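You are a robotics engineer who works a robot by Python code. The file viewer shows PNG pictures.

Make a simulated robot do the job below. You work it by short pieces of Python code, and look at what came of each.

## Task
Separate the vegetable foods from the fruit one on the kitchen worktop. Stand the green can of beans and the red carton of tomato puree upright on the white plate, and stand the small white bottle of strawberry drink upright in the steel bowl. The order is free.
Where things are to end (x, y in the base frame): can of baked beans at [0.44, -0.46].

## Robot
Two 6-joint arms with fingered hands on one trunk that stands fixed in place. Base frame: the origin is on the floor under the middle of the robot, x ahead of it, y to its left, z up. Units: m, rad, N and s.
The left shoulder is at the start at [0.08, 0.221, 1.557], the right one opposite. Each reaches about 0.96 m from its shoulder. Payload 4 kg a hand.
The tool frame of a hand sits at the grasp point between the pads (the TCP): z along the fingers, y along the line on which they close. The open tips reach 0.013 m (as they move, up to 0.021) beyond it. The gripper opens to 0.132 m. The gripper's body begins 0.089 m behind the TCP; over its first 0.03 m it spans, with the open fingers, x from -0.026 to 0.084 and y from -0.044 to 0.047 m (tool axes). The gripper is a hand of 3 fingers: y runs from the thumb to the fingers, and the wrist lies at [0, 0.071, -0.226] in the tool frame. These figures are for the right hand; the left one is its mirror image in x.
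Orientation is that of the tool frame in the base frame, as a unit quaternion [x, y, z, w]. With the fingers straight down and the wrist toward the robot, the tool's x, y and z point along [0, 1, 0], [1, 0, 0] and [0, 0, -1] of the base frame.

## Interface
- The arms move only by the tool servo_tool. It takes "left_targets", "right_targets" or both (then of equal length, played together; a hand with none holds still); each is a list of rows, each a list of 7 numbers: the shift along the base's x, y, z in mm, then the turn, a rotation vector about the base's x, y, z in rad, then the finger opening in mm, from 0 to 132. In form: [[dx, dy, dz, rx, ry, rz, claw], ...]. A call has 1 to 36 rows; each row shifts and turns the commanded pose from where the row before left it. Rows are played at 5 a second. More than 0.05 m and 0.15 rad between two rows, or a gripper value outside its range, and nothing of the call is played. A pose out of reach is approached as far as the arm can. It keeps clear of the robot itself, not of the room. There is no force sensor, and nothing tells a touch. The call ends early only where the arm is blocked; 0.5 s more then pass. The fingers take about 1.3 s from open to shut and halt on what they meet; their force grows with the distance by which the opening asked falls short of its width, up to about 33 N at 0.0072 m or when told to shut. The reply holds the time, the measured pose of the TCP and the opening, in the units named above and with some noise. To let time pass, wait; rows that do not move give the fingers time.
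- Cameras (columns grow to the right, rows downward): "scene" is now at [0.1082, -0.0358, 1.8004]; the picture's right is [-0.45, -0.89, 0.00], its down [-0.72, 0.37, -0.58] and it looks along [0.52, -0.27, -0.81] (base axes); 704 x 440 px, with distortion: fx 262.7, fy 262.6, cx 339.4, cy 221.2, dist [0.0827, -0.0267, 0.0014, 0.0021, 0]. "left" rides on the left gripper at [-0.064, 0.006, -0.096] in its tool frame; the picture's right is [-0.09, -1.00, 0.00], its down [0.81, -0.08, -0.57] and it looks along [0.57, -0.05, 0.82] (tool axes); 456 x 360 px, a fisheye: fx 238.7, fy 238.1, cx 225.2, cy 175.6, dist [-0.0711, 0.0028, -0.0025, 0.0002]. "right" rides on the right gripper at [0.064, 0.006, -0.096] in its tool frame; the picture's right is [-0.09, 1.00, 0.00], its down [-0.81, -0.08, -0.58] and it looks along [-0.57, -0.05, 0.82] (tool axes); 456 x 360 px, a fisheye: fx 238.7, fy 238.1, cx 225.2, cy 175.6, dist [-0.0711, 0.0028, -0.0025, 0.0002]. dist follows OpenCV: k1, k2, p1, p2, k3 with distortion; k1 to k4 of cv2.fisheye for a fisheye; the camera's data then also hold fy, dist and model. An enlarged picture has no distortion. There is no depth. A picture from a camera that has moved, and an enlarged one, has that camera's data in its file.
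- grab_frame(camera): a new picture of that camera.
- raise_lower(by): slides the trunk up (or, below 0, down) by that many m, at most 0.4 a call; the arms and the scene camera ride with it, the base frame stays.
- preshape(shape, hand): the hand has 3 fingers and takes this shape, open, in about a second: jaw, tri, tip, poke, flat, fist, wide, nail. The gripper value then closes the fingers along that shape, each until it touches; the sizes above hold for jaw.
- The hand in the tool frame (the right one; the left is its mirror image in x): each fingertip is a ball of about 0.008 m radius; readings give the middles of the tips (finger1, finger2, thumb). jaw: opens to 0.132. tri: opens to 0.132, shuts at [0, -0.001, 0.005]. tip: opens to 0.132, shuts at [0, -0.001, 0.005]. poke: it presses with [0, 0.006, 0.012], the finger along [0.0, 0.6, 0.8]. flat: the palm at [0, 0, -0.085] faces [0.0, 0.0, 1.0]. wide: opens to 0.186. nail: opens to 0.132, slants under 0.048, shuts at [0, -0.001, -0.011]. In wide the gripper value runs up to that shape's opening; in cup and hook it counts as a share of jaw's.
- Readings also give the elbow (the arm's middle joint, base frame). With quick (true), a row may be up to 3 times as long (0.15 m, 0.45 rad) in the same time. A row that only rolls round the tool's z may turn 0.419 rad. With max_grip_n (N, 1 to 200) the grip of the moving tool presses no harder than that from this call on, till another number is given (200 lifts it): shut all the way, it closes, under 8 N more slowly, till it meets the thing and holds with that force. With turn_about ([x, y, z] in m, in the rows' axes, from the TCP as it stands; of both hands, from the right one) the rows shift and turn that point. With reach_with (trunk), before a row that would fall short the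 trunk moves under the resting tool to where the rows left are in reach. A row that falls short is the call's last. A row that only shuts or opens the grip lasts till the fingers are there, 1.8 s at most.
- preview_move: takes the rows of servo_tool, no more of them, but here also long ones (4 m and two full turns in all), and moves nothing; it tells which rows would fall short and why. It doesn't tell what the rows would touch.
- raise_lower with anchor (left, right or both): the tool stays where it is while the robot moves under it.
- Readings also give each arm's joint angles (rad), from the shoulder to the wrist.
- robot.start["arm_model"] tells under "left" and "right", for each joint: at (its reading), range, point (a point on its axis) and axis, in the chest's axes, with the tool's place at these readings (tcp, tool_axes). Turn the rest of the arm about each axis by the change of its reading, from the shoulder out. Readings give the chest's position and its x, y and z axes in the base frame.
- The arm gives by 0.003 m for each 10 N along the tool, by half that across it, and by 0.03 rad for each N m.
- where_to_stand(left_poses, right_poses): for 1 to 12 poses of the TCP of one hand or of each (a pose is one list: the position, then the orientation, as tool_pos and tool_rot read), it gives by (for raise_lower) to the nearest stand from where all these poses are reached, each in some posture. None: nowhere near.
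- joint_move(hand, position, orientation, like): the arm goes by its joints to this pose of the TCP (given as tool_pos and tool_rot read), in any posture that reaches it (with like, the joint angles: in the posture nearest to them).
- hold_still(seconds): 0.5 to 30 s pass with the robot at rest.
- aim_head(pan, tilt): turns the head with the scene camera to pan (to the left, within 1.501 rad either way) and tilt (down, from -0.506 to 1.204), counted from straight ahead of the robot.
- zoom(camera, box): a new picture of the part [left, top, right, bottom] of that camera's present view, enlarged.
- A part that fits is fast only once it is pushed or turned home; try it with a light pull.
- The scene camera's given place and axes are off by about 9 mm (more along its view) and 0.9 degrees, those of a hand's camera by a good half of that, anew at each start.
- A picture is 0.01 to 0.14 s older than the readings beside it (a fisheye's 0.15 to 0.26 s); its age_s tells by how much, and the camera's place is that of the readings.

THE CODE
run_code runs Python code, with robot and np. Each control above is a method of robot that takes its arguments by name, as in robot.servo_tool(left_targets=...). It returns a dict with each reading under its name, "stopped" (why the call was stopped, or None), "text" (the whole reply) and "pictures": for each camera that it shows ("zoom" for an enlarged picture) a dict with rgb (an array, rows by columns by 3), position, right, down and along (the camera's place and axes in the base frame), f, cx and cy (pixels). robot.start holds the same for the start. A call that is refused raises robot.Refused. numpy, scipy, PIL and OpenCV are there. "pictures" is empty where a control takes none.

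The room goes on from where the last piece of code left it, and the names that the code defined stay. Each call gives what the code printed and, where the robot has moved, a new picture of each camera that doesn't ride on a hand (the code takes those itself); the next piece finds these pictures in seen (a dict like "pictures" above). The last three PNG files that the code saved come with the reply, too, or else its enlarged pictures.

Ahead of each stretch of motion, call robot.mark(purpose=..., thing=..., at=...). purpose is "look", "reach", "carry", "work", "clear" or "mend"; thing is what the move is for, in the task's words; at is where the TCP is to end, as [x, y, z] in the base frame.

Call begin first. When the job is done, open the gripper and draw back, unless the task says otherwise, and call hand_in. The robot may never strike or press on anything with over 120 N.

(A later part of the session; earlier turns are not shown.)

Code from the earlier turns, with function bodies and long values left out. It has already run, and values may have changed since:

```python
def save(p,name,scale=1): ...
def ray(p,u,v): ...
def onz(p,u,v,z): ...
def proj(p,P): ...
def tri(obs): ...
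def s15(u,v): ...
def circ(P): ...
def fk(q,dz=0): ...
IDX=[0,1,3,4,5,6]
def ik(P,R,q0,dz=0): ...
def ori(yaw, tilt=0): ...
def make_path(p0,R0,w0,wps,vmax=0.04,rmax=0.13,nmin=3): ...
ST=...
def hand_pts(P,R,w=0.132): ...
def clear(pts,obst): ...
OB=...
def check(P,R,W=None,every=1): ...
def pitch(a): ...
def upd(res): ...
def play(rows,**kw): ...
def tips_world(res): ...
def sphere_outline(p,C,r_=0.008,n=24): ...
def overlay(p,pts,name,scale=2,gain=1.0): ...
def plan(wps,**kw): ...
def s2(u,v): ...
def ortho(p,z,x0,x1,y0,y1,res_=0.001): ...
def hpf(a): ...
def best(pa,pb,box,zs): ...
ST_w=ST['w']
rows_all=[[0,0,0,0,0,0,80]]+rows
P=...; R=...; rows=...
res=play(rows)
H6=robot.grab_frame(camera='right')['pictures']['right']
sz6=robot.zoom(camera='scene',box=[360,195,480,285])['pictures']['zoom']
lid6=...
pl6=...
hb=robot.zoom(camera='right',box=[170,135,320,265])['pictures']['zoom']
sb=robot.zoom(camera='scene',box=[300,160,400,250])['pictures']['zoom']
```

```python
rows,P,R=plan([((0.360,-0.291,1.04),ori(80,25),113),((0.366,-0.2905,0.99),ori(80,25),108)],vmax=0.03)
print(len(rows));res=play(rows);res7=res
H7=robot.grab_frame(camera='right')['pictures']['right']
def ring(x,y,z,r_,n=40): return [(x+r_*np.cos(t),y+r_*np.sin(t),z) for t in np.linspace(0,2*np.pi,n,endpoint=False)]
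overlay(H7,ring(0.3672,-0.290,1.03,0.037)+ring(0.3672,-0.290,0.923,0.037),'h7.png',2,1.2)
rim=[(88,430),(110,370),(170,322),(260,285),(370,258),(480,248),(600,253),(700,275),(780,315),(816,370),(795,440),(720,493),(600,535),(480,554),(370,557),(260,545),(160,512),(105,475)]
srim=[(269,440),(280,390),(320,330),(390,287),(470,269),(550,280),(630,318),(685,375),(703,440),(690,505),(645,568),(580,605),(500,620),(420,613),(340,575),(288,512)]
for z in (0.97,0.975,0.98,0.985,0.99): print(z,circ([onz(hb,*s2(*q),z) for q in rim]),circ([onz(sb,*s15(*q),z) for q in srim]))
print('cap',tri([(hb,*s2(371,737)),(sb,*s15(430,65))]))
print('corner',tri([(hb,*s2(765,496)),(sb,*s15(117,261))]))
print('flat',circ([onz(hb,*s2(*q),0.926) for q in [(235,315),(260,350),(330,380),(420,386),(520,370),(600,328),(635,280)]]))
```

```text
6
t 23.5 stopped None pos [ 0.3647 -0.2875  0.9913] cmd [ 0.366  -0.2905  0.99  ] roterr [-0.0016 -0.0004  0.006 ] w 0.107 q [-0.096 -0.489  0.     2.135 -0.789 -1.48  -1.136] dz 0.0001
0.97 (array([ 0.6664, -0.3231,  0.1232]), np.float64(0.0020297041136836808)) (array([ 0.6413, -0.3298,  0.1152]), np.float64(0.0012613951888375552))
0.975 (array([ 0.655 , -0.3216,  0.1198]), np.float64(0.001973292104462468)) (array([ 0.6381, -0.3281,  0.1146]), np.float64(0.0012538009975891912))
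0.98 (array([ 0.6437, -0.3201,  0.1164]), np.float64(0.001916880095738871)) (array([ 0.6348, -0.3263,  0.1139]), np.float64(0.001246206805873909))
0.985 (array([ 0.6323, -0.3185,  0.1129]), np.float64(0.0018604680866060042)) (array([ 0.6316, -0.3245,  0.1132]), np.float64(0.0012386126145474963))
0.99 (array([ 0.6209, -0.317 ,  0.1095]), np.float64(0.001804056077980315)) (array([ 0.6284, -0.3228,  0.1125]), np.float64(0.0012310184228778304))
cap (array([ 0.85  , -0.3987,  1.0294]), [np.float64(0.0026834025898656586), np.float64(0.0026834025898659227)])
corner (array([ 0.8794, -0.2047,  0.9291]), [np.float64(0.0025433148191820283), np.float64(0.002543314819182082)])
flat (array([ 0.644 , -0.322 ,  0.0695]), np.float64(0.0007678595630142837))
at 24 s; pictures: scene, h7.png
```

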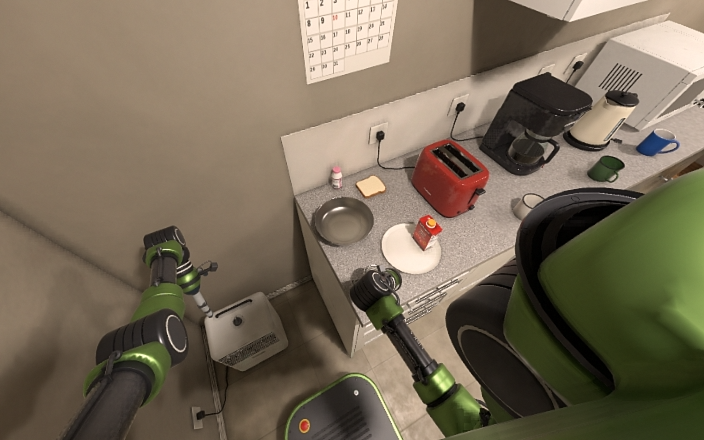

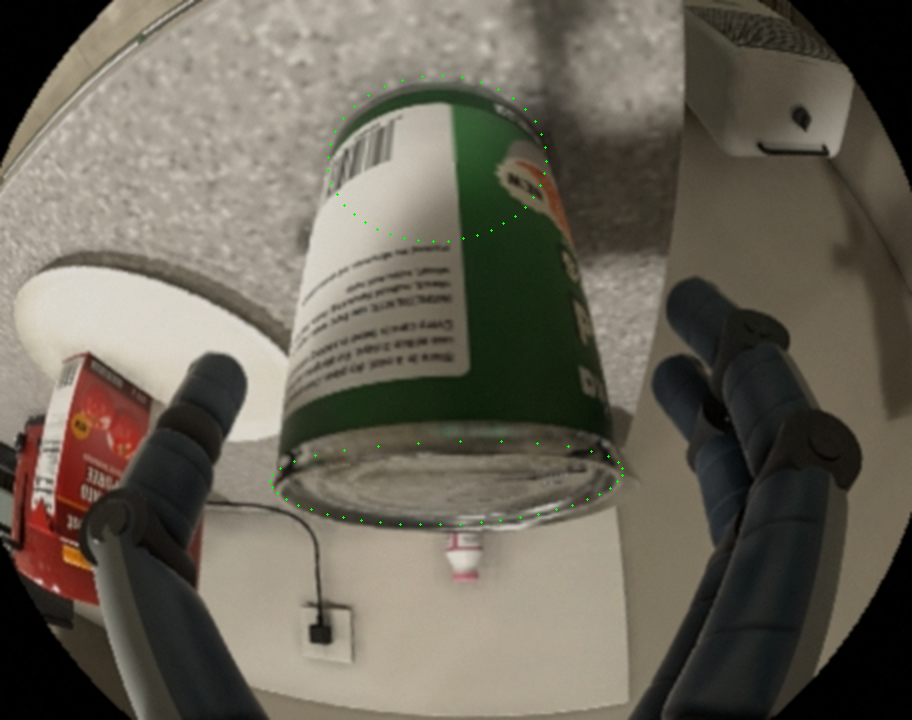

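```python
res=play([[0,0,0,0,0,0,0]],max_grip_n=25);res8=res
print(res['right_fingertips'])
H8=robot.grab_frame(camera='right')['pictures']['right'];overlay(H8,ring(0.3672,-0.290,1.03,0.037)+ring(0.3672,-0.290,0.923,0.037),'h8.png',2,1.2)
ZP2=ST['pm'][2]
OB.pop('can')
rows,P,R=plan([((0.367,-0.296,1.025),ori(78,25),0),((0.40,-0.375,1.048),ori(58,25),0),((0.438,-0.458,1.022),ori(35,25),0)],vmax=0.028,rmax=0.11)
print(len(rows));check(P,R,[75]*len(rows));print(robot.preview_move(right_targets=rows)['text'])
```

```text
t 25.6 stopped None pos [ 0.3643 -0.289   0.989 ] cmd [ 0.366  -0.2905  0.99  ] roterr [0.0009 0.0013 0.0045] w 0.0662 q [-0.093 -0.489  0.     2.133 -0.787 -1.477 -1.138] dz 0.0001
[[0.0127, 0.0412, 0.0049], [-0.012, 0.0427, 0.0047], [0.0, -0.041, 0.0031]]
11
[ 0.3643 -0.289   0.989 ] [-0.0879 -0.4845  2.1231 -0.7871 -1.4722 -1.1345] 0.0 top 0.059
[ 0.3645 -0.2895  0.9991] [-0.0865 -0.4841  2.1523 -0.7855 -1.4941 -1.1545] 0.0 top 0.07
[ 0.3658 -0.2928  1.0172] [-0.0757 -0.4761  2.2001 -0.7842 -1.5376 -1.19  ] 0.0 top 0.088
[ 0.3696 -0.3025  1.0309] [-0.0443 -0.4516  2.225  -0.7864 -1.5821 -1.2155] 0.0 top 0.101
[ 0.3784 -0.3238  1.0399] [ 0.0228 -0.3977  2.2164 -0.7928 -1.6322 -1.2296] 0.0 top 0.11
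[ 0.3897 -0.3509  1.0459] [ 0.0986 -0.3247  2.1819 -0.8039 -1.6883 -1.2287] 0.0 top 0.116
[ 0.4003 -0.3758  1.048 ] [ 0.1596 -0.2534  2.1317 -0.8161 -1.7378 -1.2103] 0.0 bowl 0.11
[ 0.4098 -0.3971  1.0464] [ 0.2059 -0.19    2.072  -0.8263 -1.7774 -1.178 ] 0.0 carton 0.098
[ 0.4192 -0.4179  1.0416] [ 0.2473 -0.1267  1.9987 -0.8336 -1.8116 -1.1321] 0.0 carton 0.079
[ 0.4286 -0.4382  1.0336] [ 0.2845 -0.0634  1.9112 -0.8362 -1.8395 -1.0721] 0.0 carton 0.061
[ 0.4349 -0.4515  1.0263] [ 0.3073 -0.0208  1.8443 -0.8345 -1.8544 -1.0242] 0.0 carton 0.05
[ 0.438 -0.458  1.022] [ 0.3182  0.0007  1.8081 -0.8325 -1.8605 -0.9977] 0.0 carton 0.045
every row is in reach
right fingertips at the last pose, as now bent (base frame): [[0.468, -0.429, 1.013], [0.482, -0.446, 1.024], [0.406, -0.484, 1.02]]
at 26 s; pictures: scene, h8.png
```

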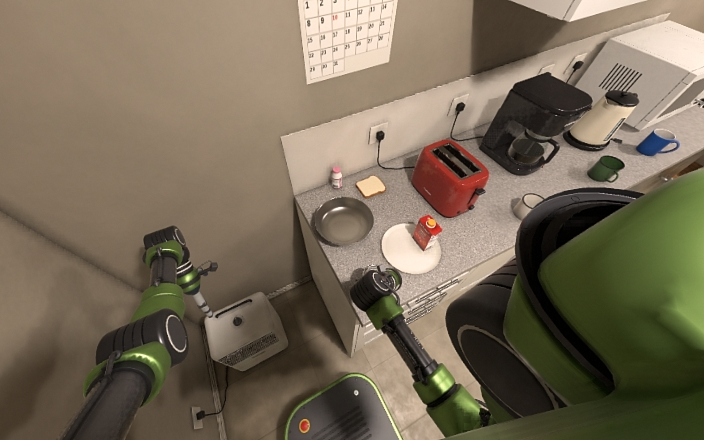

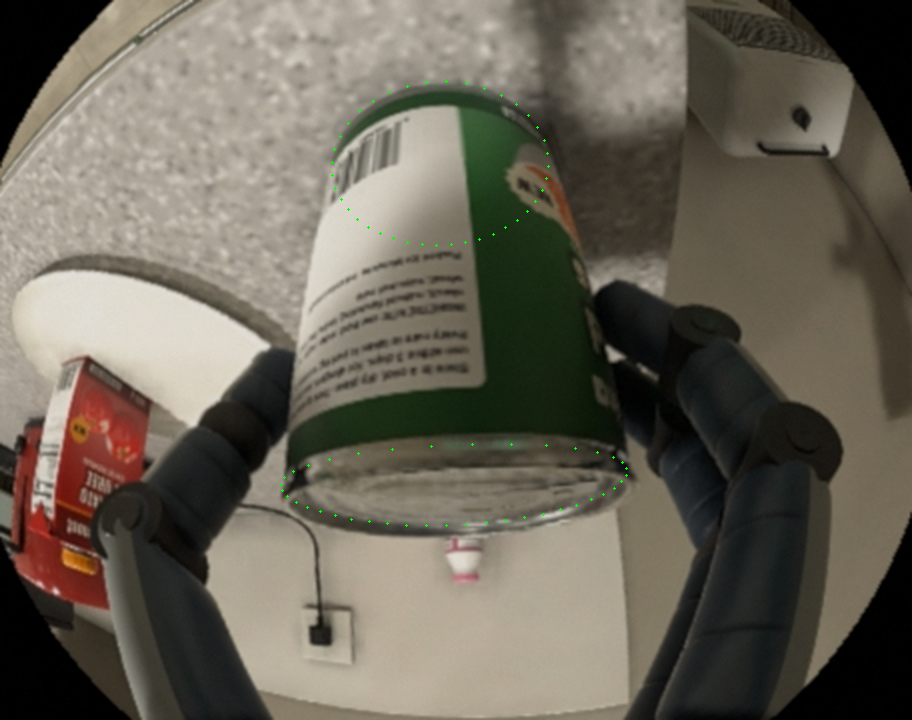

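```python
robot.mark(purpose='carry',thing='green can of beans',at=[0.437,-0.456,ZP2+0.006])
rows,P,R=plan([((0.367,-0.296,1.025),ori(78,25),0),((0.40,-0.375,1.048),ori(58,25),0),((0.437,-0.456,1.022),ori(35,25),0)],vmax=0.028,rmax=0.11)
res=play(rows);res9=res
H9=robot.grab_frame(camera='right')['pictures']['right']
dz=ST['pm'][2]-ZP2
overlay(H9,ring(0.44,-0.46,1.03+dz,0.037)+ring(0.44,-0.46,0.923+dz,0.037)+ring(0.439,-0.501,0.938,0.11),'h9.png',2,1.1)
sz9=robot.zoom(camera='scene',box=[360,195,480,285])['pictures']['zoom'];save(sz9,'sz9.png',1.5)
```

```text
t 28.9 stopped None pos [ 0.438  -0.457   1.0237] cmd [ 0.437 -0.456  1.022] roterr [0.0063 0.0038 0.0007] w 0.0663 q [ 0.318 -0.005  0.     1.826 -0.829 -1.869 -1.007] dz 0.0008
at 29 s; pictures: scene, h9.png, sz9.png
```

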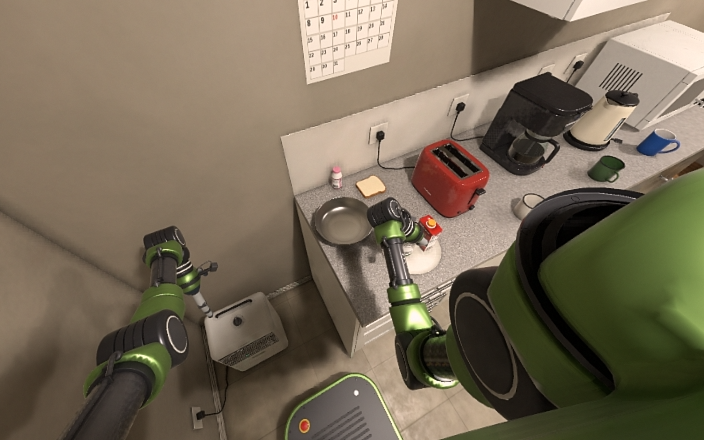

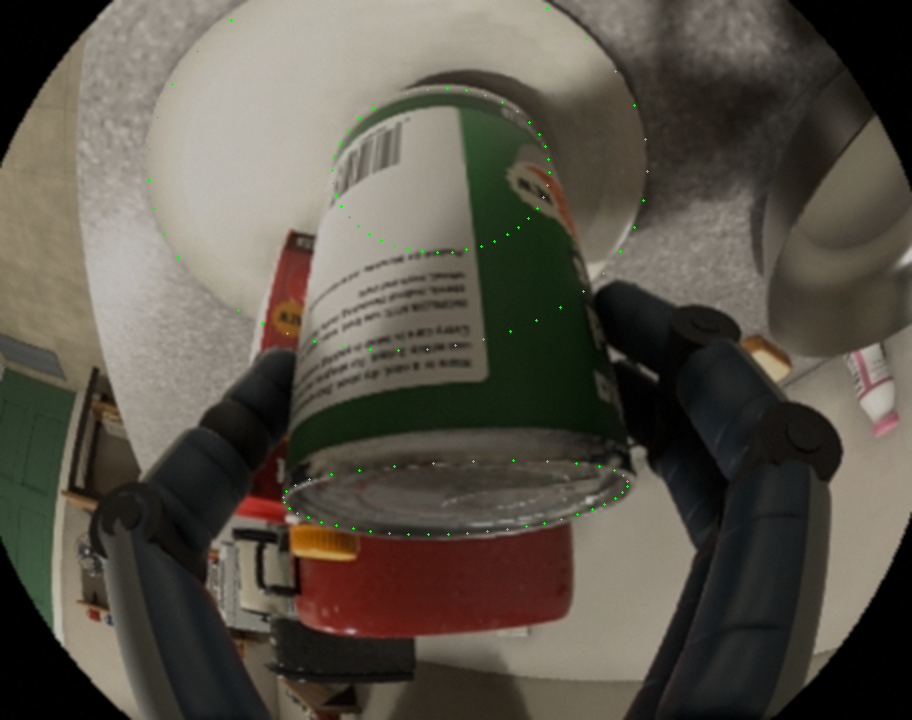

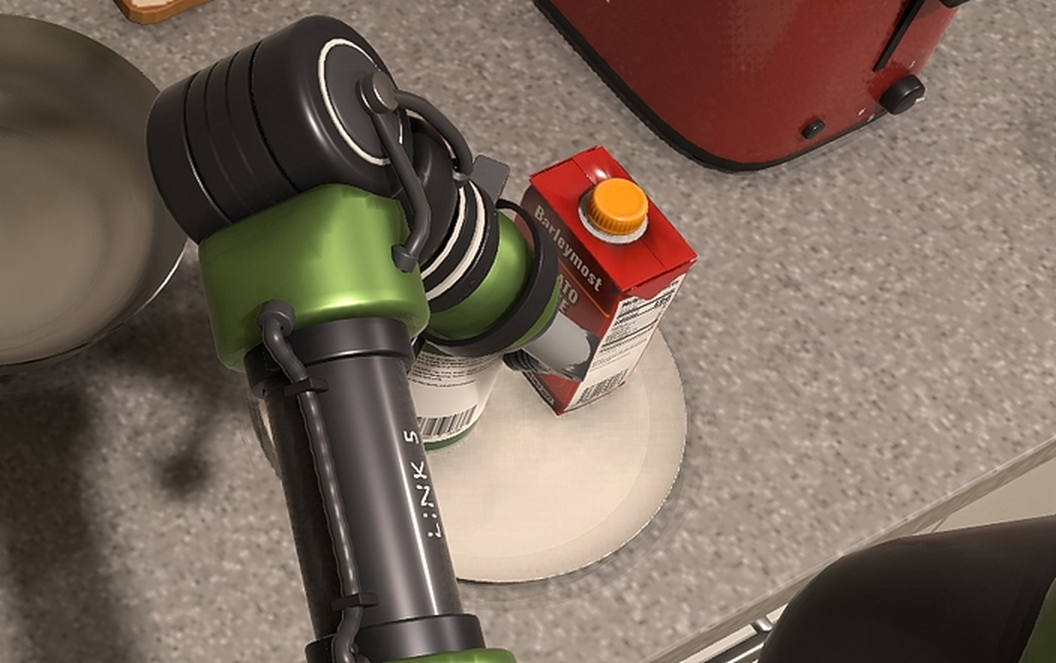

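```python
ST['p']=ST['pm'].copy()
d=(0.9945-ST['pm'][2])*1000
rows=[[0,0,d*f,0,0,0,0] for f in (0.25,0.32,0.22,0.13,0.08)]
res=play(rows);res10=res
H10=robot.grab_frame(camera='right')['pictures']['right']
overlay(H10,ring(0.44,-0.46,1.037,0.037)+ring(0.44,-0.46,0.93,0.037)+ring(0.439,-0.501,0.938,0.11),'h10.png',2,1.1)
OB['can']=('cyl',0.44,-0.46,0.038,1.04)
q0=ST['q']
for dz in (-0.12,-0.16,-0.2):
  for yaw,tilt in ((90,30),(90,35),(90,40),(80,35),(100,35)):
    q,e=ik(np.array((0.85,-0.399,0.985)),ori(yaw,tilt),[0.17,0.85,0,0.8,-0.7,-1.1,-1.4],dz);q2,e2=ik(np.array((0.637,-0.32,0.99)),ori(yaw,tilt),[0.08,0.2,0,1.9,-0.6,-1.5,-1.6],dz)
    print(dz,yaw,tilt,q[IDX],round(e,4),q2[IDX],fk(q2,dz)[2][3])
pose=lambda p,R_:[*p,*R_.as_quat()]
print(robot.where_to_stand(right_poses=[pose((0.85,-0.399,0.985),ori(90,35)),pose((0.637,-0.32,0.99),ori(90,35))])['text'])
```

```text
t 30.0 stopped None pos [ 0.4378 -0.4561  0.998 ] cmd [ 0.438  -0.457   0.9945] roterr [ 0.0016 -0.0053  0.0008] w 0.0662 q [ 0.316 -0.014  0.     1.758 -0.813 -1.813 -0.939] dz -0.0011
-0.12 90 30 [ 0.1625  0.9599  0.5069 -0.7538 -0.9907 -1.2674] 0.0 [ 0.0645  0.2148  1.7799 -0.6698 -1.4573 -1.5524] [ 0.1976 -0.2282  1.0793]
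-0.12 90 35 [ 0.1666  0.8581  0.6736 -0.747  -0.9716 -1.2545] 0.0 [ 0.067   0.1644  1.8146 -0.6735 -1.3769 -1.4877] [ 0.1794 -0.2273  1.0739]
-0.12 90 40 [ 0.1707  0.7844  0.7771 -0.7577 -0.9274 -1.2112] 0.0 [ 0.0695  0.1157  1.8403 -0.6837 -1.2911 -1.4167] [ 0.1616 -0.2263  1.0695]
-0.12 80 35 [ 0.1311  0.933   0.5285 -0.8518 -1.0736 -1.0245] 0.0 [ 0.0164  0.1984  1.7699 -0.7831 -1.5069 -1.3248] [ 0.1919 -0.2225  1.0774]
-0.12 100 35 [ 0.2054  0.8259  0.7345 -0.6102 -0.8594 -1.4866] 0.0 [ 0.1246  0.1441  1.8409 -0.5342 -1.2606 -1.6719] [ 0.1715 -0.2321  1.0719]
-0.16 90 30 [ 0.1625  0.9219  0.6988 -0.695  -1.106  -1.385 ] 0.0 [ 0.0645  0.2531  1.8515 -0.665  -1.5437 -1.6206] [ 0.2112 -0.2291  1.0441]
-0.16 90 35 [ 0.1666  0.8408  0.823  -0.6936 -1.071  -1.3567] 0.0 [ 0.067   0.2013  1.8897 -0.663  -1.4648 -1.5579] [ 0.1927 -0.2282  1.0378]
-0.16 90 40 [ 0.1707  0.7741  0.9124 -0.701  -1.0209 -1.312 ] 0.0 [ 0.0695  0.1505  1.9193 -0.6666 -1.3799 -1.4898] [ 0.1743 -0.2272  1.0325]
-0.16 80 35 [ 0.1311  0.8953  0.7193 -0.798  -1.1776 -1.149 ] 0.0 [ 0.0164  0.234   1.8448 -0.7812 -1.5854 -1.4027] [ 0.2047 -0.2227  1.0416]
-0.16 100 35 [ 0.2054  0.815   0.8715 -0.5564 -0.9648 -1.5744] 0.0 [ 0.1246  0.1817  1.9161 -0.519  -1.3582 -1.7306] [ 0.1851 -0.2338  1.0356]
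-0.2 90 30 [ 0.1625  0.9215  0.8159 -0.6623 -1.1969 -1.4651] 0.0 [ 0.0645  0.3021  1.9111 -0.6661 -1.6292 -1.6876] [ 0.2283 -0.2302  1.0109]
-0.2 90 35 [ 0.1666  0.8474  0.9271 -0.6595 -1.1573 -1.4338] 0.0 [ 0.067   0.2494  1.9528 -0.6587 -1.5527 -1.6262] [ 0.2099 -0.2294  1.0036]
-0.2 90 40 [ 0.1707  0.7834  1.0118 -0.6628 -1.1053 -1.3903] 0.0 [ 0.0695  0.1969  1.9865 -0.6563 -1.4696 -1.5603] [ 0.1911 -0.2284  0.9973]
-0.2 80 35 [ 0.1311  0.8938  0.8385 -0.7676 -1.2611 -1.2374] 0.0 [ 0.0164  0.2806  1.9076 -0.7853 -1.663  -1.48  ] [ 0.2211 -0.223   1.0078]
-0.2 100 35 [ 0.2054  0.8246  0.9699 -0.5216 -1.0576 -1.6398] 0.0 [ 0.1246  0.2307  1.9795 -0.5098 -1.4561 -1.7866] [ 0.2026 -0.236   1.0012]
by: -0.3
at 30 s; pictures: scene, h10.png
```

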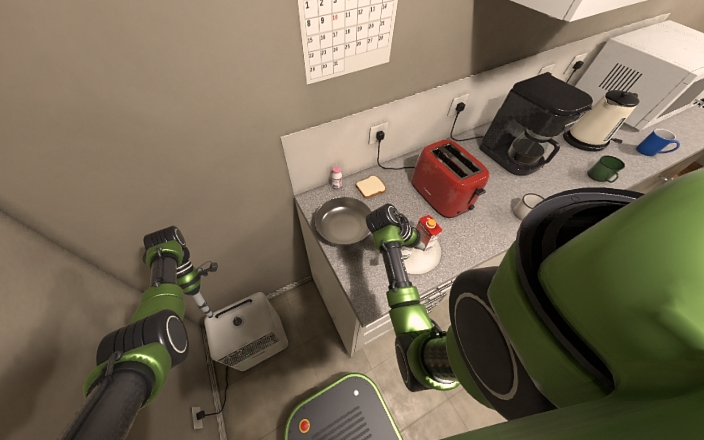

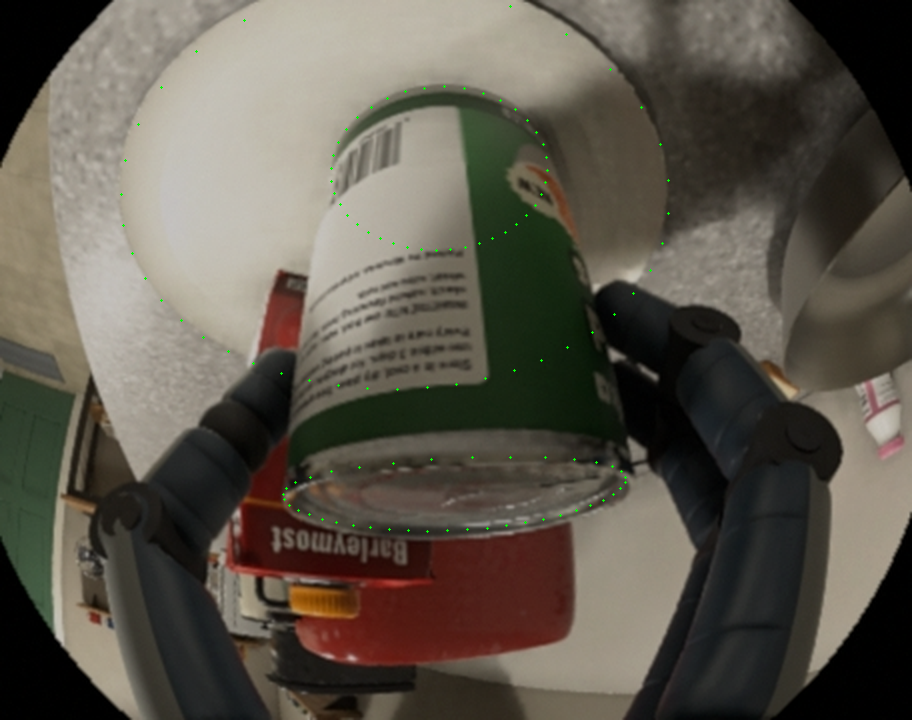

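```python
OB['bowl']=('cyl',0.637,-0.32,0.116,0.985);OB['wall']=('box',(0.882,-2,0),(1,1,2));OB['bottle']=('cyl',0.85,-0.398,0.022,1.03)
w_=ST['w'];ST['w']=100
WPS=[((0.428,-0.440,1.058),ori(39,28),100),((0.475,-0.405,1.105),ori(62,30),96),((0.63,-0.397,1.115),ori(87,27),88),((0.785,-0.398,1.085),ori(90,27),80)]
rows,P,R=plan(WPS,vmax=0.04)
ST['w']=w_
print(len(rows));check(P,R,[x[6] for x in rows])
print(robot.preview_move(right_targets=[[0,0,0,0,0,0,100]]+rows)['text'])
for p in [(0.785,-0.398,1.085),(0.848,-0.398,0.977),(0.637,-0.32,0.98),(0.637,-0.32,1.07)]:
    q,e=ik(np.array(p),ori(90,27),[0.17,0.85,0,0.8,-0.7,-1.1,-1.4],-0.17);print(q[IDX],round(e,4),fk(q,-0.17)[2][3],{k:round(v,3) for k,v in clear(hand_pts(np.array(p),ori(90,27),0.07),OB).items()})
```

```text
15
[ 0.4378 -0.4561  0.998 ] [ 0.3136 -0.0071  1.7502 -0.8192 -1.8192 -0.9444] 0.0 can 0.021
[ 0.434  -0.4529  1.0126] [ 0.3048 -0.0241  1.8077 -0.8334 -1.8395 -0.9676] 0.0 can 0.02
[ 0.4293 -0.4464  1.0394] [ 0.286  -0.0502  1.9069 -0.8599 -1.8669 -1.018 ] 0.0 can 0.021
[ 0.4289 -0.4359  1.0658] [ 0.2596 -0.0743  2.0046 -0.8786 -1.8734 -1.0876] 0.0 can 0.029
[ 0.4392 -0.423   1.0847] [ 0.2306 -0.0864  2.0697 -0.875  -1.8343 -1.1741] 0.0 can 0.041
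[ 0.4572 -0.411   1.0985] [ 0.2103 -0.0833  2.1049 -0.8507 -1.7658 -1.2731] 0.0 can 0.055
[ 0.4782 -0.4045  1.1056] [ 0.2082 -0.0628  2.1038 -0.8127 -1.6914 -1.3663] 0.0 can 0.062
[ 0.5086 -0.4014  1.1095] [ 0.2163 -0.0079  2.0597 -0.7589 -1.6189 -1.4698] 0.0 can 0.068
[ 0.5491 -0.399   1.1125] [ 0.2242  0.0793  1.9742 -0.6943 -1.5516 -1.5759] 0.0 can 0.093
[ 0.593  -0.3975  1.1144] [ 0.2258  0.1808  1.8575 -0.6399 -1.494  -1.6518] 0.0 can 0.115
[ 0.6339 -0.397   1.115 ] [ 0.2179  0.2776  1.7283 -0.6187 -1.45   -1.6683] 0.0 bowl 0.12
[ 0.6719 -0.397   1.1123] [ 0.2061  0.3678  1.5876 -0.6186 -1.4043 -1.6454] 0.0 bowl 0.117
[ 0.7097 -0.3971  1.1059] [ 0.1952  0.4609  1.4235 -0.6245 -1.3439 -1.6072] 0.0 bowl 0.111
[ 0.7474 -0.3974  1.0965] [ 0.185   0.5633  1.2281 -0.6394 -1.2688 -1.5502] 0.0 bowl 0.102
[ 0.7725 -0.3978  1.089 ] [ 0.1785  0.642   1.0717 -0.657  -1.2088 -1.4978] 0.0 bottle 0.084
[ 0.785 -0.398  1.085] [ 0.1753  0.6867  0.9813 -0.6693 -1.1744 -1.4651] 0.0 bottle 0.075
every row is in reach
right fingertips at the last pose, as now bent (base frame): [[0.777, -0.358, 1.071], [0.798, -0.356, 1.082], [0.787, -0.44, 1.078]]
[ 0.1753  0.7949  1.2863 -0.6108 -1.5076 -1.7174] 0.0 [ 0.3705 -0.2721  1.1521] {'top': np.float64(0.155), 'wall': np.float64(0.084), 'bowl': np.float64(0.094), 'carton': np.float64(0.223), 'toaster': np.float64(0.217), 'can': np.float64(0.211), 'bottle': np.float64(0.073)}
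[ 0.159   0.9676  0.632  -0.6952 -1.1315 -1.404 ] 0.0 [ 0.407  -0.273   1.2061] {'top': np.float64(0.047), 'wall': np.float64(0.021), 'bowl': np.float64(0.033), 'carton': np.float64(0.273), 'toaster': np.float64(0.228), 'can': np.float64(0.255), 'bottle': np.float64(0.022)}
[ 0.063   0.2844  1.8247 -0.6685 -1.588  -1.656 ] 0.0 [ 0.2222 -0.2296  1.0383] {'top': np.float64(0.05), 'wall': np.float64(0.232), 'bowl': np.float64(-0.015), 'carton': np.float64(0.173), 'toaster': np.float64(0.295), 'can': np.float64(0.088), 'bottle': np.float64(0.192)}
[ 0.063   0.4092  1.9373 -0.685  -1.7735 -1.8054] 0.0 [ 0.2645 -0.2323  1.0587] {'top': np.float64(0.14), 'wall': np.float64(0.232), 'bowl': np.float64(0.075), 'carton': np.float64(0.179), 'toaster': np.float64(0.295), 'can': np.float64(0.113), 'bottle': np.float64(0.195)}
at 30 s; pictures: scene
```

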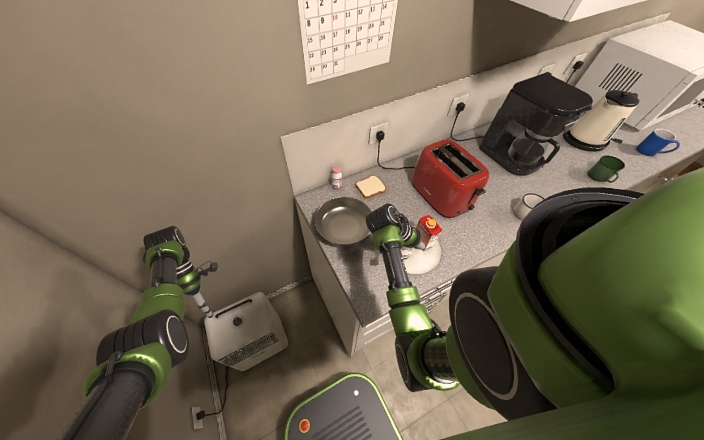

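```python
robot.mark(purpose='clear',thing='green can of beans',at=[0.438,-0.456,0.997])
res=play([[0,0,0,0,0,0,100]])
robot.mark(purpose='reach',thing='small white bottle of strawberry drink',at=[0.848,-0.398,0.977])
rows,P,R=plan(WPS,vmax=0.04)
res=play(rows);res11=res
H11=robot.grab_frame(camera='right')['pictures']['right'];overlay(H11,[],'h11.png',2,1.2)
sz11=robot.zoom(camera='scene',box=[360,195,480,285])['pictures']['zoom'];save(sz11,'sz11.png',1.5)
```

```text
t 31.4 stopped None pos [ 0.4373 -0.4547  0.9936] cmd [ 0.4378 -0.4561  0.998 ] roterr [ 0.0016 -0.0053  0.0008] w 0.101 q [ 0.314 -0.016  0.     1.751 -0.812 -1.81  -0.934] dz -0.0013
t 34.9 stopped None pos [ 0.7834 -0.3987  1.0872] cmd [ 0.785 -0.398  1.085] roterr [-0.0005  0.0007  0.0019] w 0.0807 q [ 0.178  0.663  0.     1.033 -0.661 -1.19  -1.485] dz -0.0007
at 35 s; pictures: scene, h11.png, sz11.png
```

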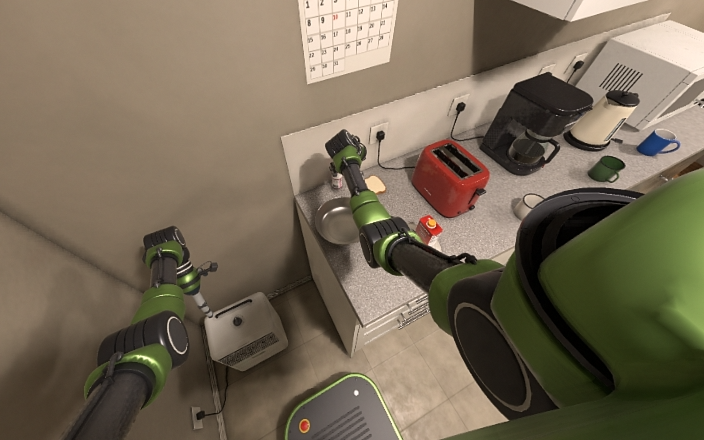

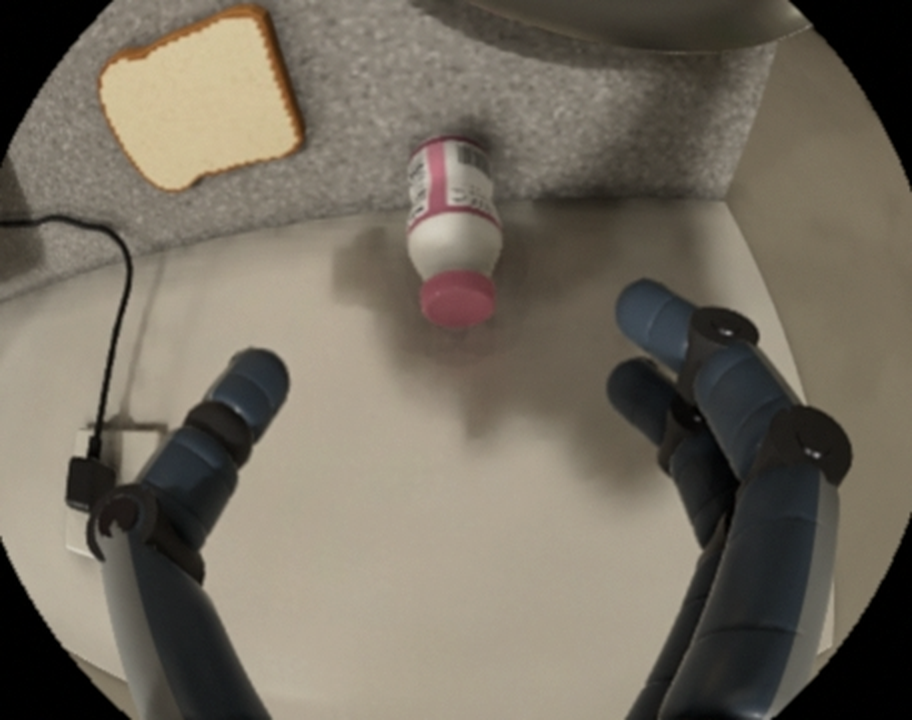

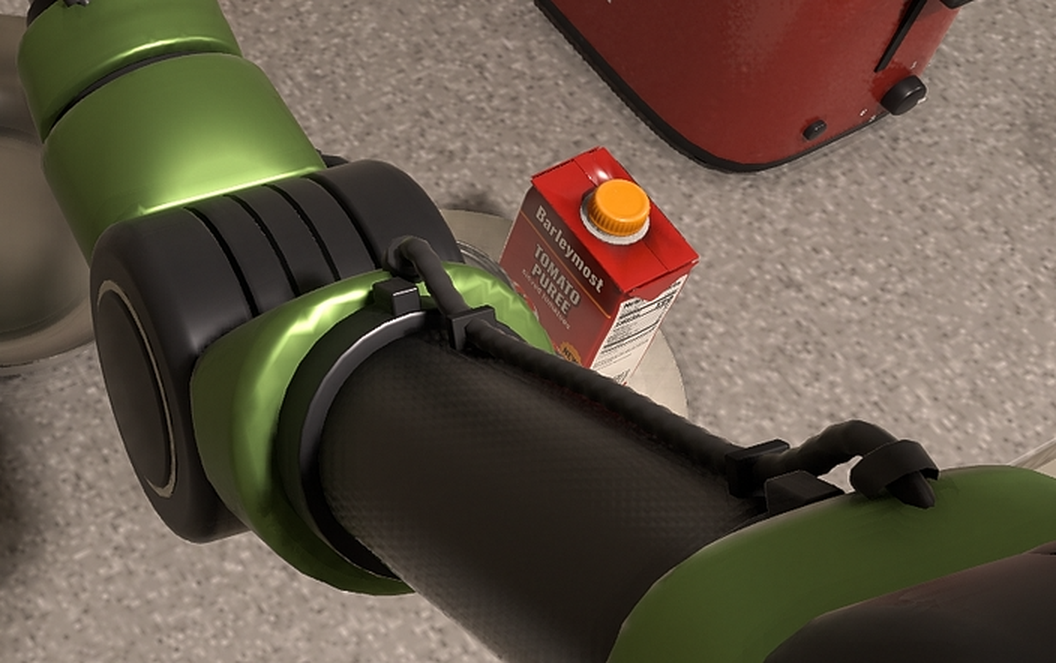

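```python
hb2=robot.zoom(camera='right',box=[170,55,285,170])['pictures']['zoom'];overlay(hb2,[],'hb2.png',2,1.3)
print('wall',[onz(H11,*s2(*q),0.923) for q in [(725,201),(600,198),(380,209),(200,240)]])
print('cap',tri([(H11,*s2(458,306)),(hb,*s2(371,737))]),tri([(H11,*s2(458,306)),(sb,*s15(430,65))]),tri([(H11,*s2(458,306)),(H10,*s2(891,452))]))
print('rim',[np.hypot(*(onz(H11,*s2(*q),0.983)[:2]-[0.637,-0.32])) for q in [(470,3),(560,33),(680,52),(760,44),(808,28)]])
```

```text
wall [array([ 0.8977, -0.2002,  0.923 ]), array([ 0.8986, -0.3014,  0.923 ]), array([ 0.8957, -0.4457,  0.923 ]), array([ 0.8954, -0.5839,  0.923 ])]
cap (array([ 0.8609, -0.3984,  1.0264]), [np.float64(6.171703270035718e-05), np.float64(6.171703270035736e-05)]) (array([ 0.8418, -0.3975,  1.0387]), [np.float64(0.0003215616756710214), np.float64(0.00032156167567115883)]) (array([ 0.8566, -0.3979,  1.0293]), [np.float64(0.0002686833962003627), np.float64(0.000268683396200468)])
rim [np.float64(0.11866602160168946), np.float64(0.11813020355479484), np.float64(0.11799872349933126), np.float64(0.11697967733177926), np.float64(0.1170693809728827)]
at 35 s; pictures: hb2.png
```

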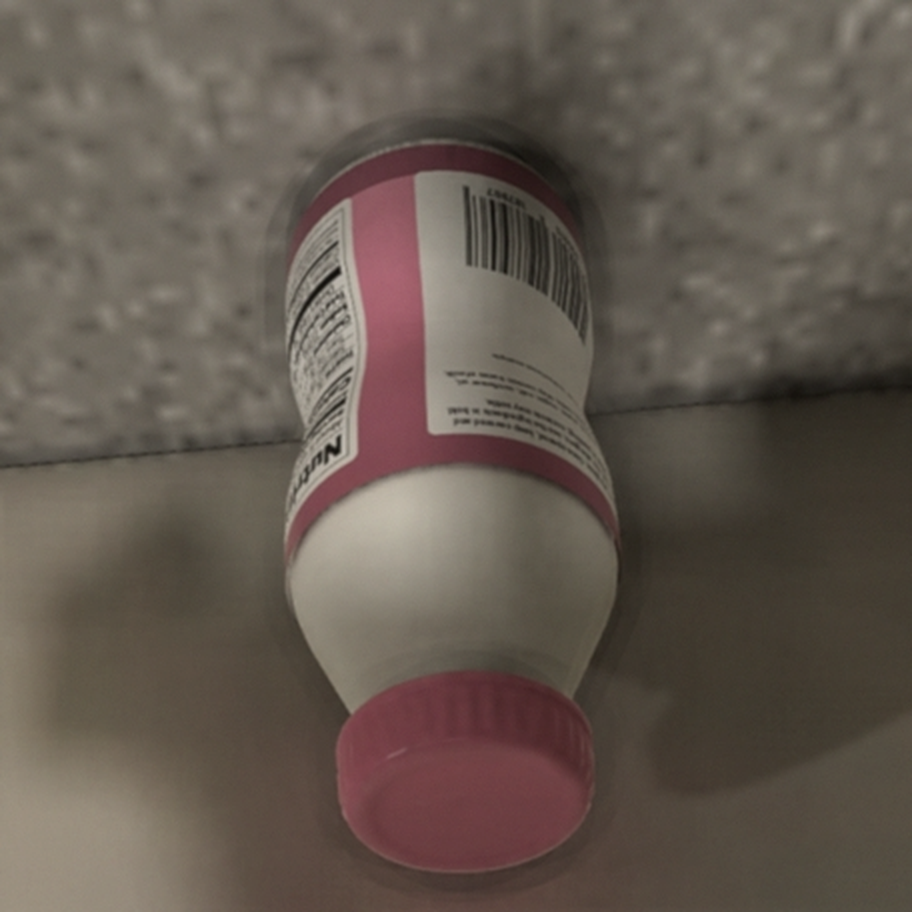

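```python
base=[(290,255),(305,208),(340,172),(390,148),(440,140),(500,150),(550,185),(580,235)]
band=[(290,565),(310,522),(350,490),(400,470),(450,463),(510,470),(565,492),(605,525),(616,550)]
cap=[(338,785),(350,830),(400,863),(460,872),(520,862),(570,832),(593,785),(560,752),(480,738),(400,750)]
for z in (0.924,0.927,0.93): print('base',z,circ([onz(hb2,*s2(*q),z) for q in base]))
for z in (0.985,0.99,0.995): print('band',z,circ([onz(hb2,*s2(*q),z) for q in band]))
for z in (1.025,1.03,1.035): print('cap',z,circ([onz(hb2,*s2(*q),z) for q in cap]))
print('waist',[onz(hb2,*s2(*q),0.968) for q in [(303,425),(586,405)]])
```

```text
base 0.924 (array([ 0.8641, -0.3976,  0.0237]), np.float64(0.00020366833039175275))
base 0.927 (array([ 0.8616, -0.3975,  0.0234]), np.float64(0.00020088089887588048))
base 0.93 (array([ 0.8592, -0.3974,  0.023 ]), np.float64(0.00019809346735128255))
band 0.985 (array([ 0.8683, -0.3981,  0.0241]), np.float64(0.00037389215451810037))
band 0.99 (array([ 0.8624, -0.3979,  0.0233]), np.float64(0.00036207508259866045))
band 0.995 (array([ 0.8566, -0.3977,  0.0226]), np.float64(0.0003502580106889801))
cap 1.025 (array([ 0.8665, -0.3981,  0.0167]), np.float64(0.001188179646658953))
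cap 1.03 (array([ 0.8587, -0.3978,  0.016 ]), np.float64(0.001137918235949234))
cap 1.035 (array([ 0.851 , -0.3976,  0.0153]), np.float64(0.0010876568252595822))
waist [array([ 0.8514, -0.4174,  0.968 ]), array([ 0.8526, -0.377 ,  0.968 ])]
at 35 s; pictures: none, as the robot has not moved
```

```python
OB['wall']=('box',(0.89,-2,0),(1,1,2));OB['bottle']=('cyl',0.86,-0.398,0.0235,1.03)
for p,o in [((0.857,-0.398,0.973),ori(100,28)),((0.64,-0.32,0.977),ori(90,28))]:
    q,e=ik(np.array(p),o,[0.17,0.85,0,0.8,-0.7,-1.1,-1.4],-0.16);print(q[IDX],round(e,4),fk(q,-0.16)[2][3:5])
robot.mark(purpose='reach',thing='small white bottle of strawberry drink',at=[0.857,-0.398,0.973])
res=robot.raise_lower(by=-0.16,anchor='right');upd(res);print(res['left_tool_pos'],res['right_elbow'])
H12=robot.grab_frame(camera='right')['pictures']['right'];overlay(H12,ring(0.861,-0.3977,1.0285,0.016,16)+ring(0.861,-0.3977,0.927,0.0233,16),'h12.png',2,1.2)
rows,P,R=plan([((0.828,-0.401,1.025),ori(98,28),78),((0.857,-0.398,0.973),ori(100,28),74)],vmax=0.028)
print(len(rows));check(P,R,[x[6] for x in rows]);print(robot.preview_move(right_targets=rows)['text'])
```

```text
[ 0.1888  0.9671  0.5866 -0.6172 -0.9569 -1.547 ] 0.0 [array([ 0.4052, -0.2827,  1.216 ]), array([ 0.512 , -0.3031,  1.1762])]
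[ 0.0631  0.2675  1.8019 -0.6677 -1.5435 -1.6203] 0.0 [array([ 0.2163, -0.2293,  1.046 ]), array([ 0.3303, -0.2364,  1.065 ])]
t 38.1 stopped None pos [ 0.7833 -0.3984  1.087 ] cmd [ 0.785 -0.398  1.085] roterr [-0.     -0.0013  0.    ] w 0.0807 q [ 0.178  0.771  0.     1.316 -0.609 -1.508 -1.719] dz -0.1605
[0.601, 0.2208, 0.7829] [0.3652, -0.2719, 1.1532]
7
[ 0.7833 -0.3984  1.087 ] [ 0.1764  0.7818  1.2879 -0.6106 -1.4976 -1.7116] 0.0 bottle 0.081
[ 0.789  -0.3991  1.0799] [ 0.1803  0.7849  1.2588 -0.5975 -1.4607 -1.7139] 0.0 bottle 0.073
[ 0.8002 -0.4001  1.0655] [ 0.1868  0.7933  1.1966 -0.5753 -1.3877 -1.7163] 0.0 bottle 0.058
[ 0.816  -0.4008  1.0434] [ 0.1933  0.8133  1.09   -0.5546 -1.2816 -1.7101] 0.0 bottle 0.039
[ 0.8307 -0.401   1.0206] [ 0.1951  0.8458  0.9607 -0.5538 -1.1813 -1.6832] 0.0 bottle 0.028
[ 0.8444 -0.4     0.9972] [ 0.1936  0.8925  0.8034 -0.5707 -1.0776 -1.6357] 0.0 bottle 0.024
[ 0.8529 -0.3988  0.9811] [ 0.1908  0.9366  0.6715 -0.596  -1.0013 -1.5849] 0.0 bottle 0.023
[ 0.857 -0.398  0.973] [ 0.1888  0.9667  0.5889 -0.6164 -0.9585 -1.5484] 0.0 bottle 0.022
every row is in reach
right fingertips at the last pose, as now bent (base frame): [[0.84, -0.353, 0.963], [0.861, -0.349, 0.974], [0.867, -0.447, 0.968]]
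at 38 s; pictures: scene, h12.png
```

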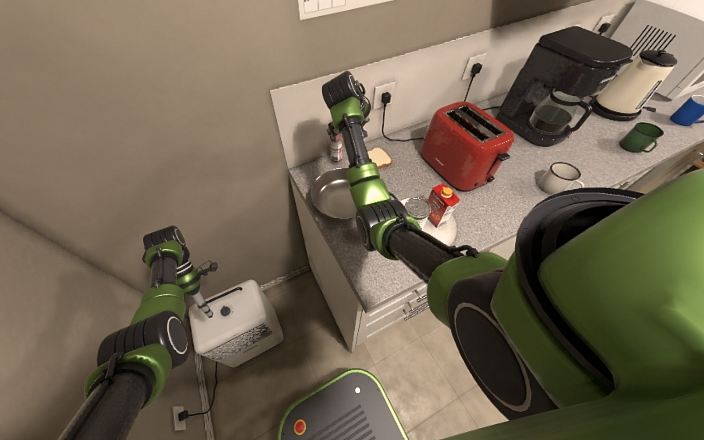

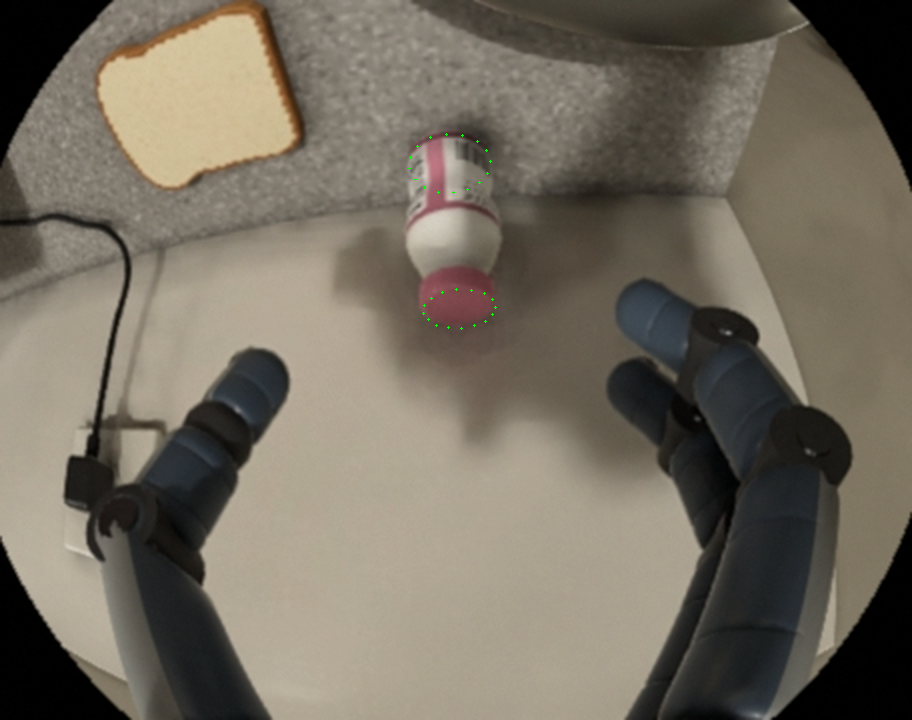

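```python
res=play(rows);res13=res
H13=robot.grab_frame(camera='right')['pictures']['right'];overlay(H13,ring(0.861,-0.3977,1.0285,0.016,16)+ring(0.861,-0.3977,0.927,0.0233,16)+ring(0.861,-0.3977,0.991,0.0233,16),'h13.png',2,1.2)
s13=robot.zoom(camera='scene',box=[290,100,400,200])['pictures']['zoom'];save(s13,'s13.png',1.5)
```

```text
t 40.8 stopped None pos [ 0.8552 -0.3979  0.973 ] cmd [ 0.857 -0.398  0.973] roterr [-0.001   0.0021  0.0027] w 0.0746 q [ 0.188  0.935  0.     0.661 -0.599 -0.991 -1.581] dz -0.1605
at 41 s; pictures: scene, h13.png, s13.png
```

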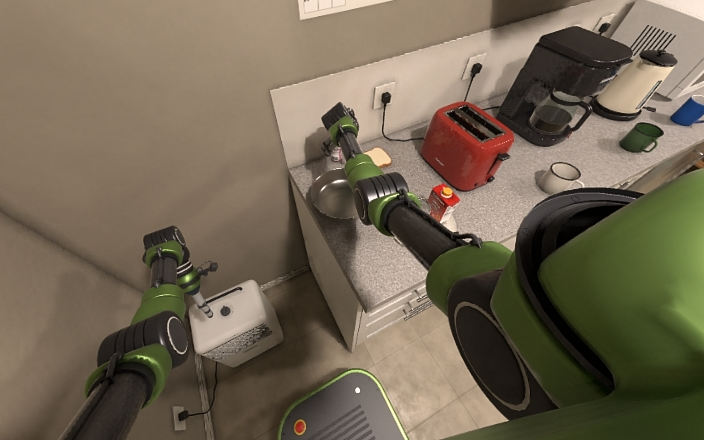

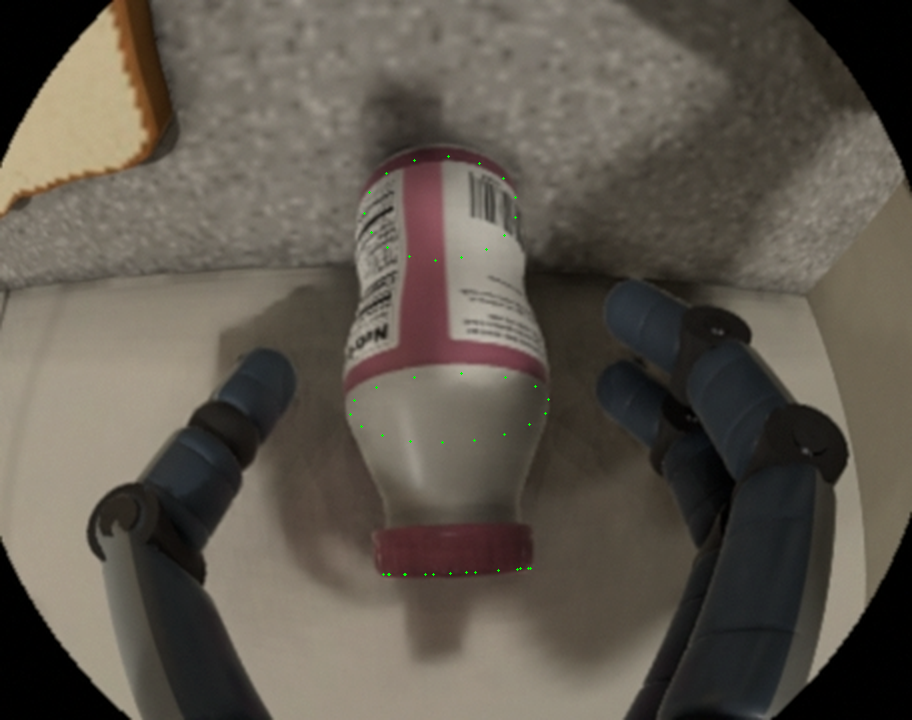

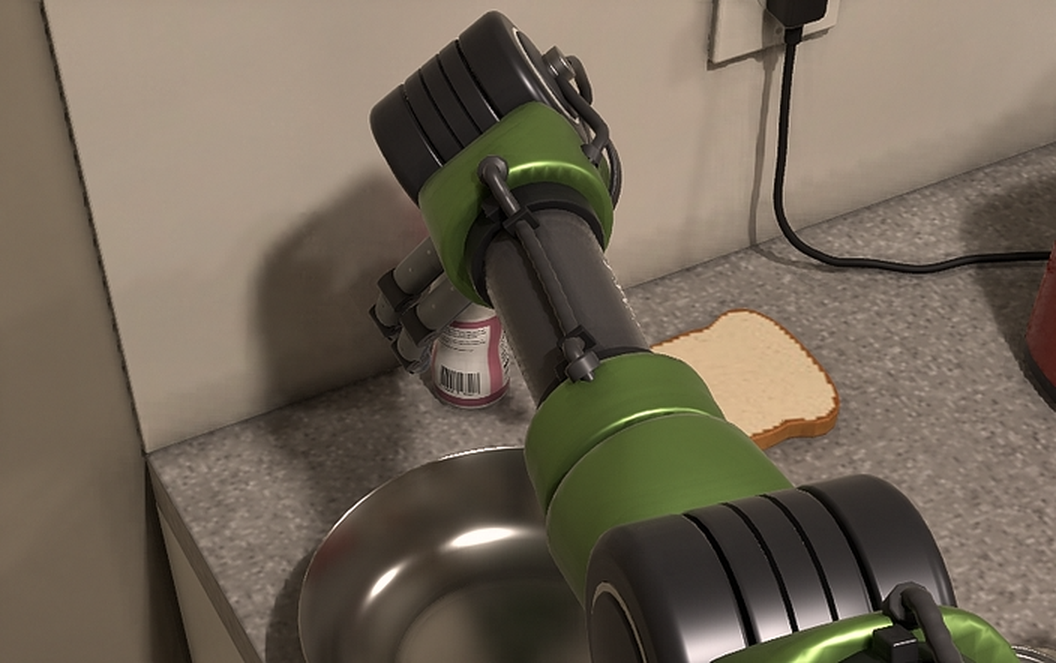

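```python
res=play([[0,0,0,0,0,0,0]],max_grip_n=14);res14=res
print(res['right_fingertips'])
H14=robot.grab_frame(camera='right')['pictures']['right'];overlay(H14,ring(0.861,-0.3977,1.0285,0.016,16)+ring(0.861,-0.3977,0.927,0.0233,16)+ring(0.861,-0.3977,0.991,0.0233,16),'h14.png',2,1.2)
ZP3=ST['pm'][2];OB.pop('bottle')
WB=[((0.843,-0.396,1.015),ori(100,28),0),((0.79,-0.378,1.066),ori(98,28),0),((0.70,-0.342,1.066),ori(93,28),0),((0.638,-0.32,1.012),ori(90,28),0)]
rows,P,R=plan(WB,vmax=0.03)
print(len(rows));check(P,R,[40]*len(rows));print(robot.preview_move(right_targets=rows)['text'])
for p in P: print(round(np.hypot(p[0]-0.637,p[1]+0.32),3),round(p[2]-ZP3+0.923,3),end=' | ')
```

```text
t 43.0 stopped None pos [ 0.8553 -0.3981  0.9727] cmd [ 0.857 -0.398  0.973] roterr [0.0025 0.0063 0.0038] w 0.0361 q [ 0.188  0.935  0.     0.661 -0.599 -0.991 -1.581] dz -0.1605
[[0.0118, 0.0251, 0.0057], [-0.012, 0.0278, 0.0051], [0.0002, -0.0257, 0.004]]
13
[ 0.8553 -0.3981  0.9727] [ 0.1895  0.9554  0.6101 -0.6121 -0.9663 -1.556 ] 0.0 bowl 0.027
[ 0.8538 -0.398   0.9823] [ 0.1897  0.9401  0.6681 -0.5958 -1.0012 -1.5853] 0.0 wall 0.028
[ 0.8489 -0.3972  1.0004] [ 0.1899  0.9103  0.7787 -0.5693 -1.0686 -1.6371] 0.0 wall 0.033
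[ 0.8381 -0.3948  1.0242] [ 0.1892  0.8678  0.9292 -0.5424 -1.1614 -1.699 ] 0.0 wall 0.044
[ 0.8201 -0.3889  1.0484] [ 0.1833  0.8164  1.0985 -0.5299 -1.2709 -1.7484] 0.0 wall 0.062
[ 0.7981 -0.381   1.0645] [ 0.1737  0.7611  1.2516 -0.5326 -1.3675 -1.7779] 0.0 bowl 0.078
[ 0.7751 -0.3724  1.066 ] [ 0.1622  0.6975  1.3748 -0.5452 -1.4326 -1.7854] 0.0 bowl 0.072
[ 0.7488 -0.3617  1.066 ] [ 0.1454  0.6291  1.5    -0.5668 -1.5002 -1.7841] 0.0 bowl 0.071
[ 0.722  -0.3506  1.066 ] [ 0.1261  0.564   1.6166 -0.5929 -1.5647 -1.7795] 0.0 bowl 0.071
[ 0.6977 -0.3412  1.0659] [ 0.1083  0.5083  1.7138 -0.617  -1.6177 -1.7759] 0.0 bowl 0.071
[ 0.6763 -0.3333  1.0569] [ 0.0925  0.4479  1.7858 -0.6373 -1.6432 -1.7604] 0.0 bowl 0.062
[ 0.6563 -0.3262  1.037 ] [ 0.0774  0.3763  1.8348 -0.6543 -1.6405 -1.7264] 0.0 bowl 0.042
[ 0.6439 -0.3219  1.0205] [ 0.0679  0.3269  1.8565 -0.6639 -1.6283 -1.6969] 0.0 bowl 0.025
[ 0.638 -0.32   1.012] [ 0.0633  0.3027  1.8647 -0.6682 -1.6203 -1.6811] 0.0 bowl 0.017
every row is in reach
right fingertips at the last pose, as now bent (base frame): [[0.631, -0.295, 1.002], [0.652, -0.293, 1.013], [0.641, -0.347, 1.008]]
0.232 0.923 | 0.23 0.933 | 0.226 0.951 | 0.215 0.974 | 0.196 0.999 | 0.172 1.015 | 0.148 1.016 | 0.119 1.016 | 0.09 1.016 | 0.064 1.016 | 0.041 1.007 | 0.02 0.987 | 0.007 0.971 | 0.001 0.962 |
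at 43 s; pictures: scene, h14.png
```

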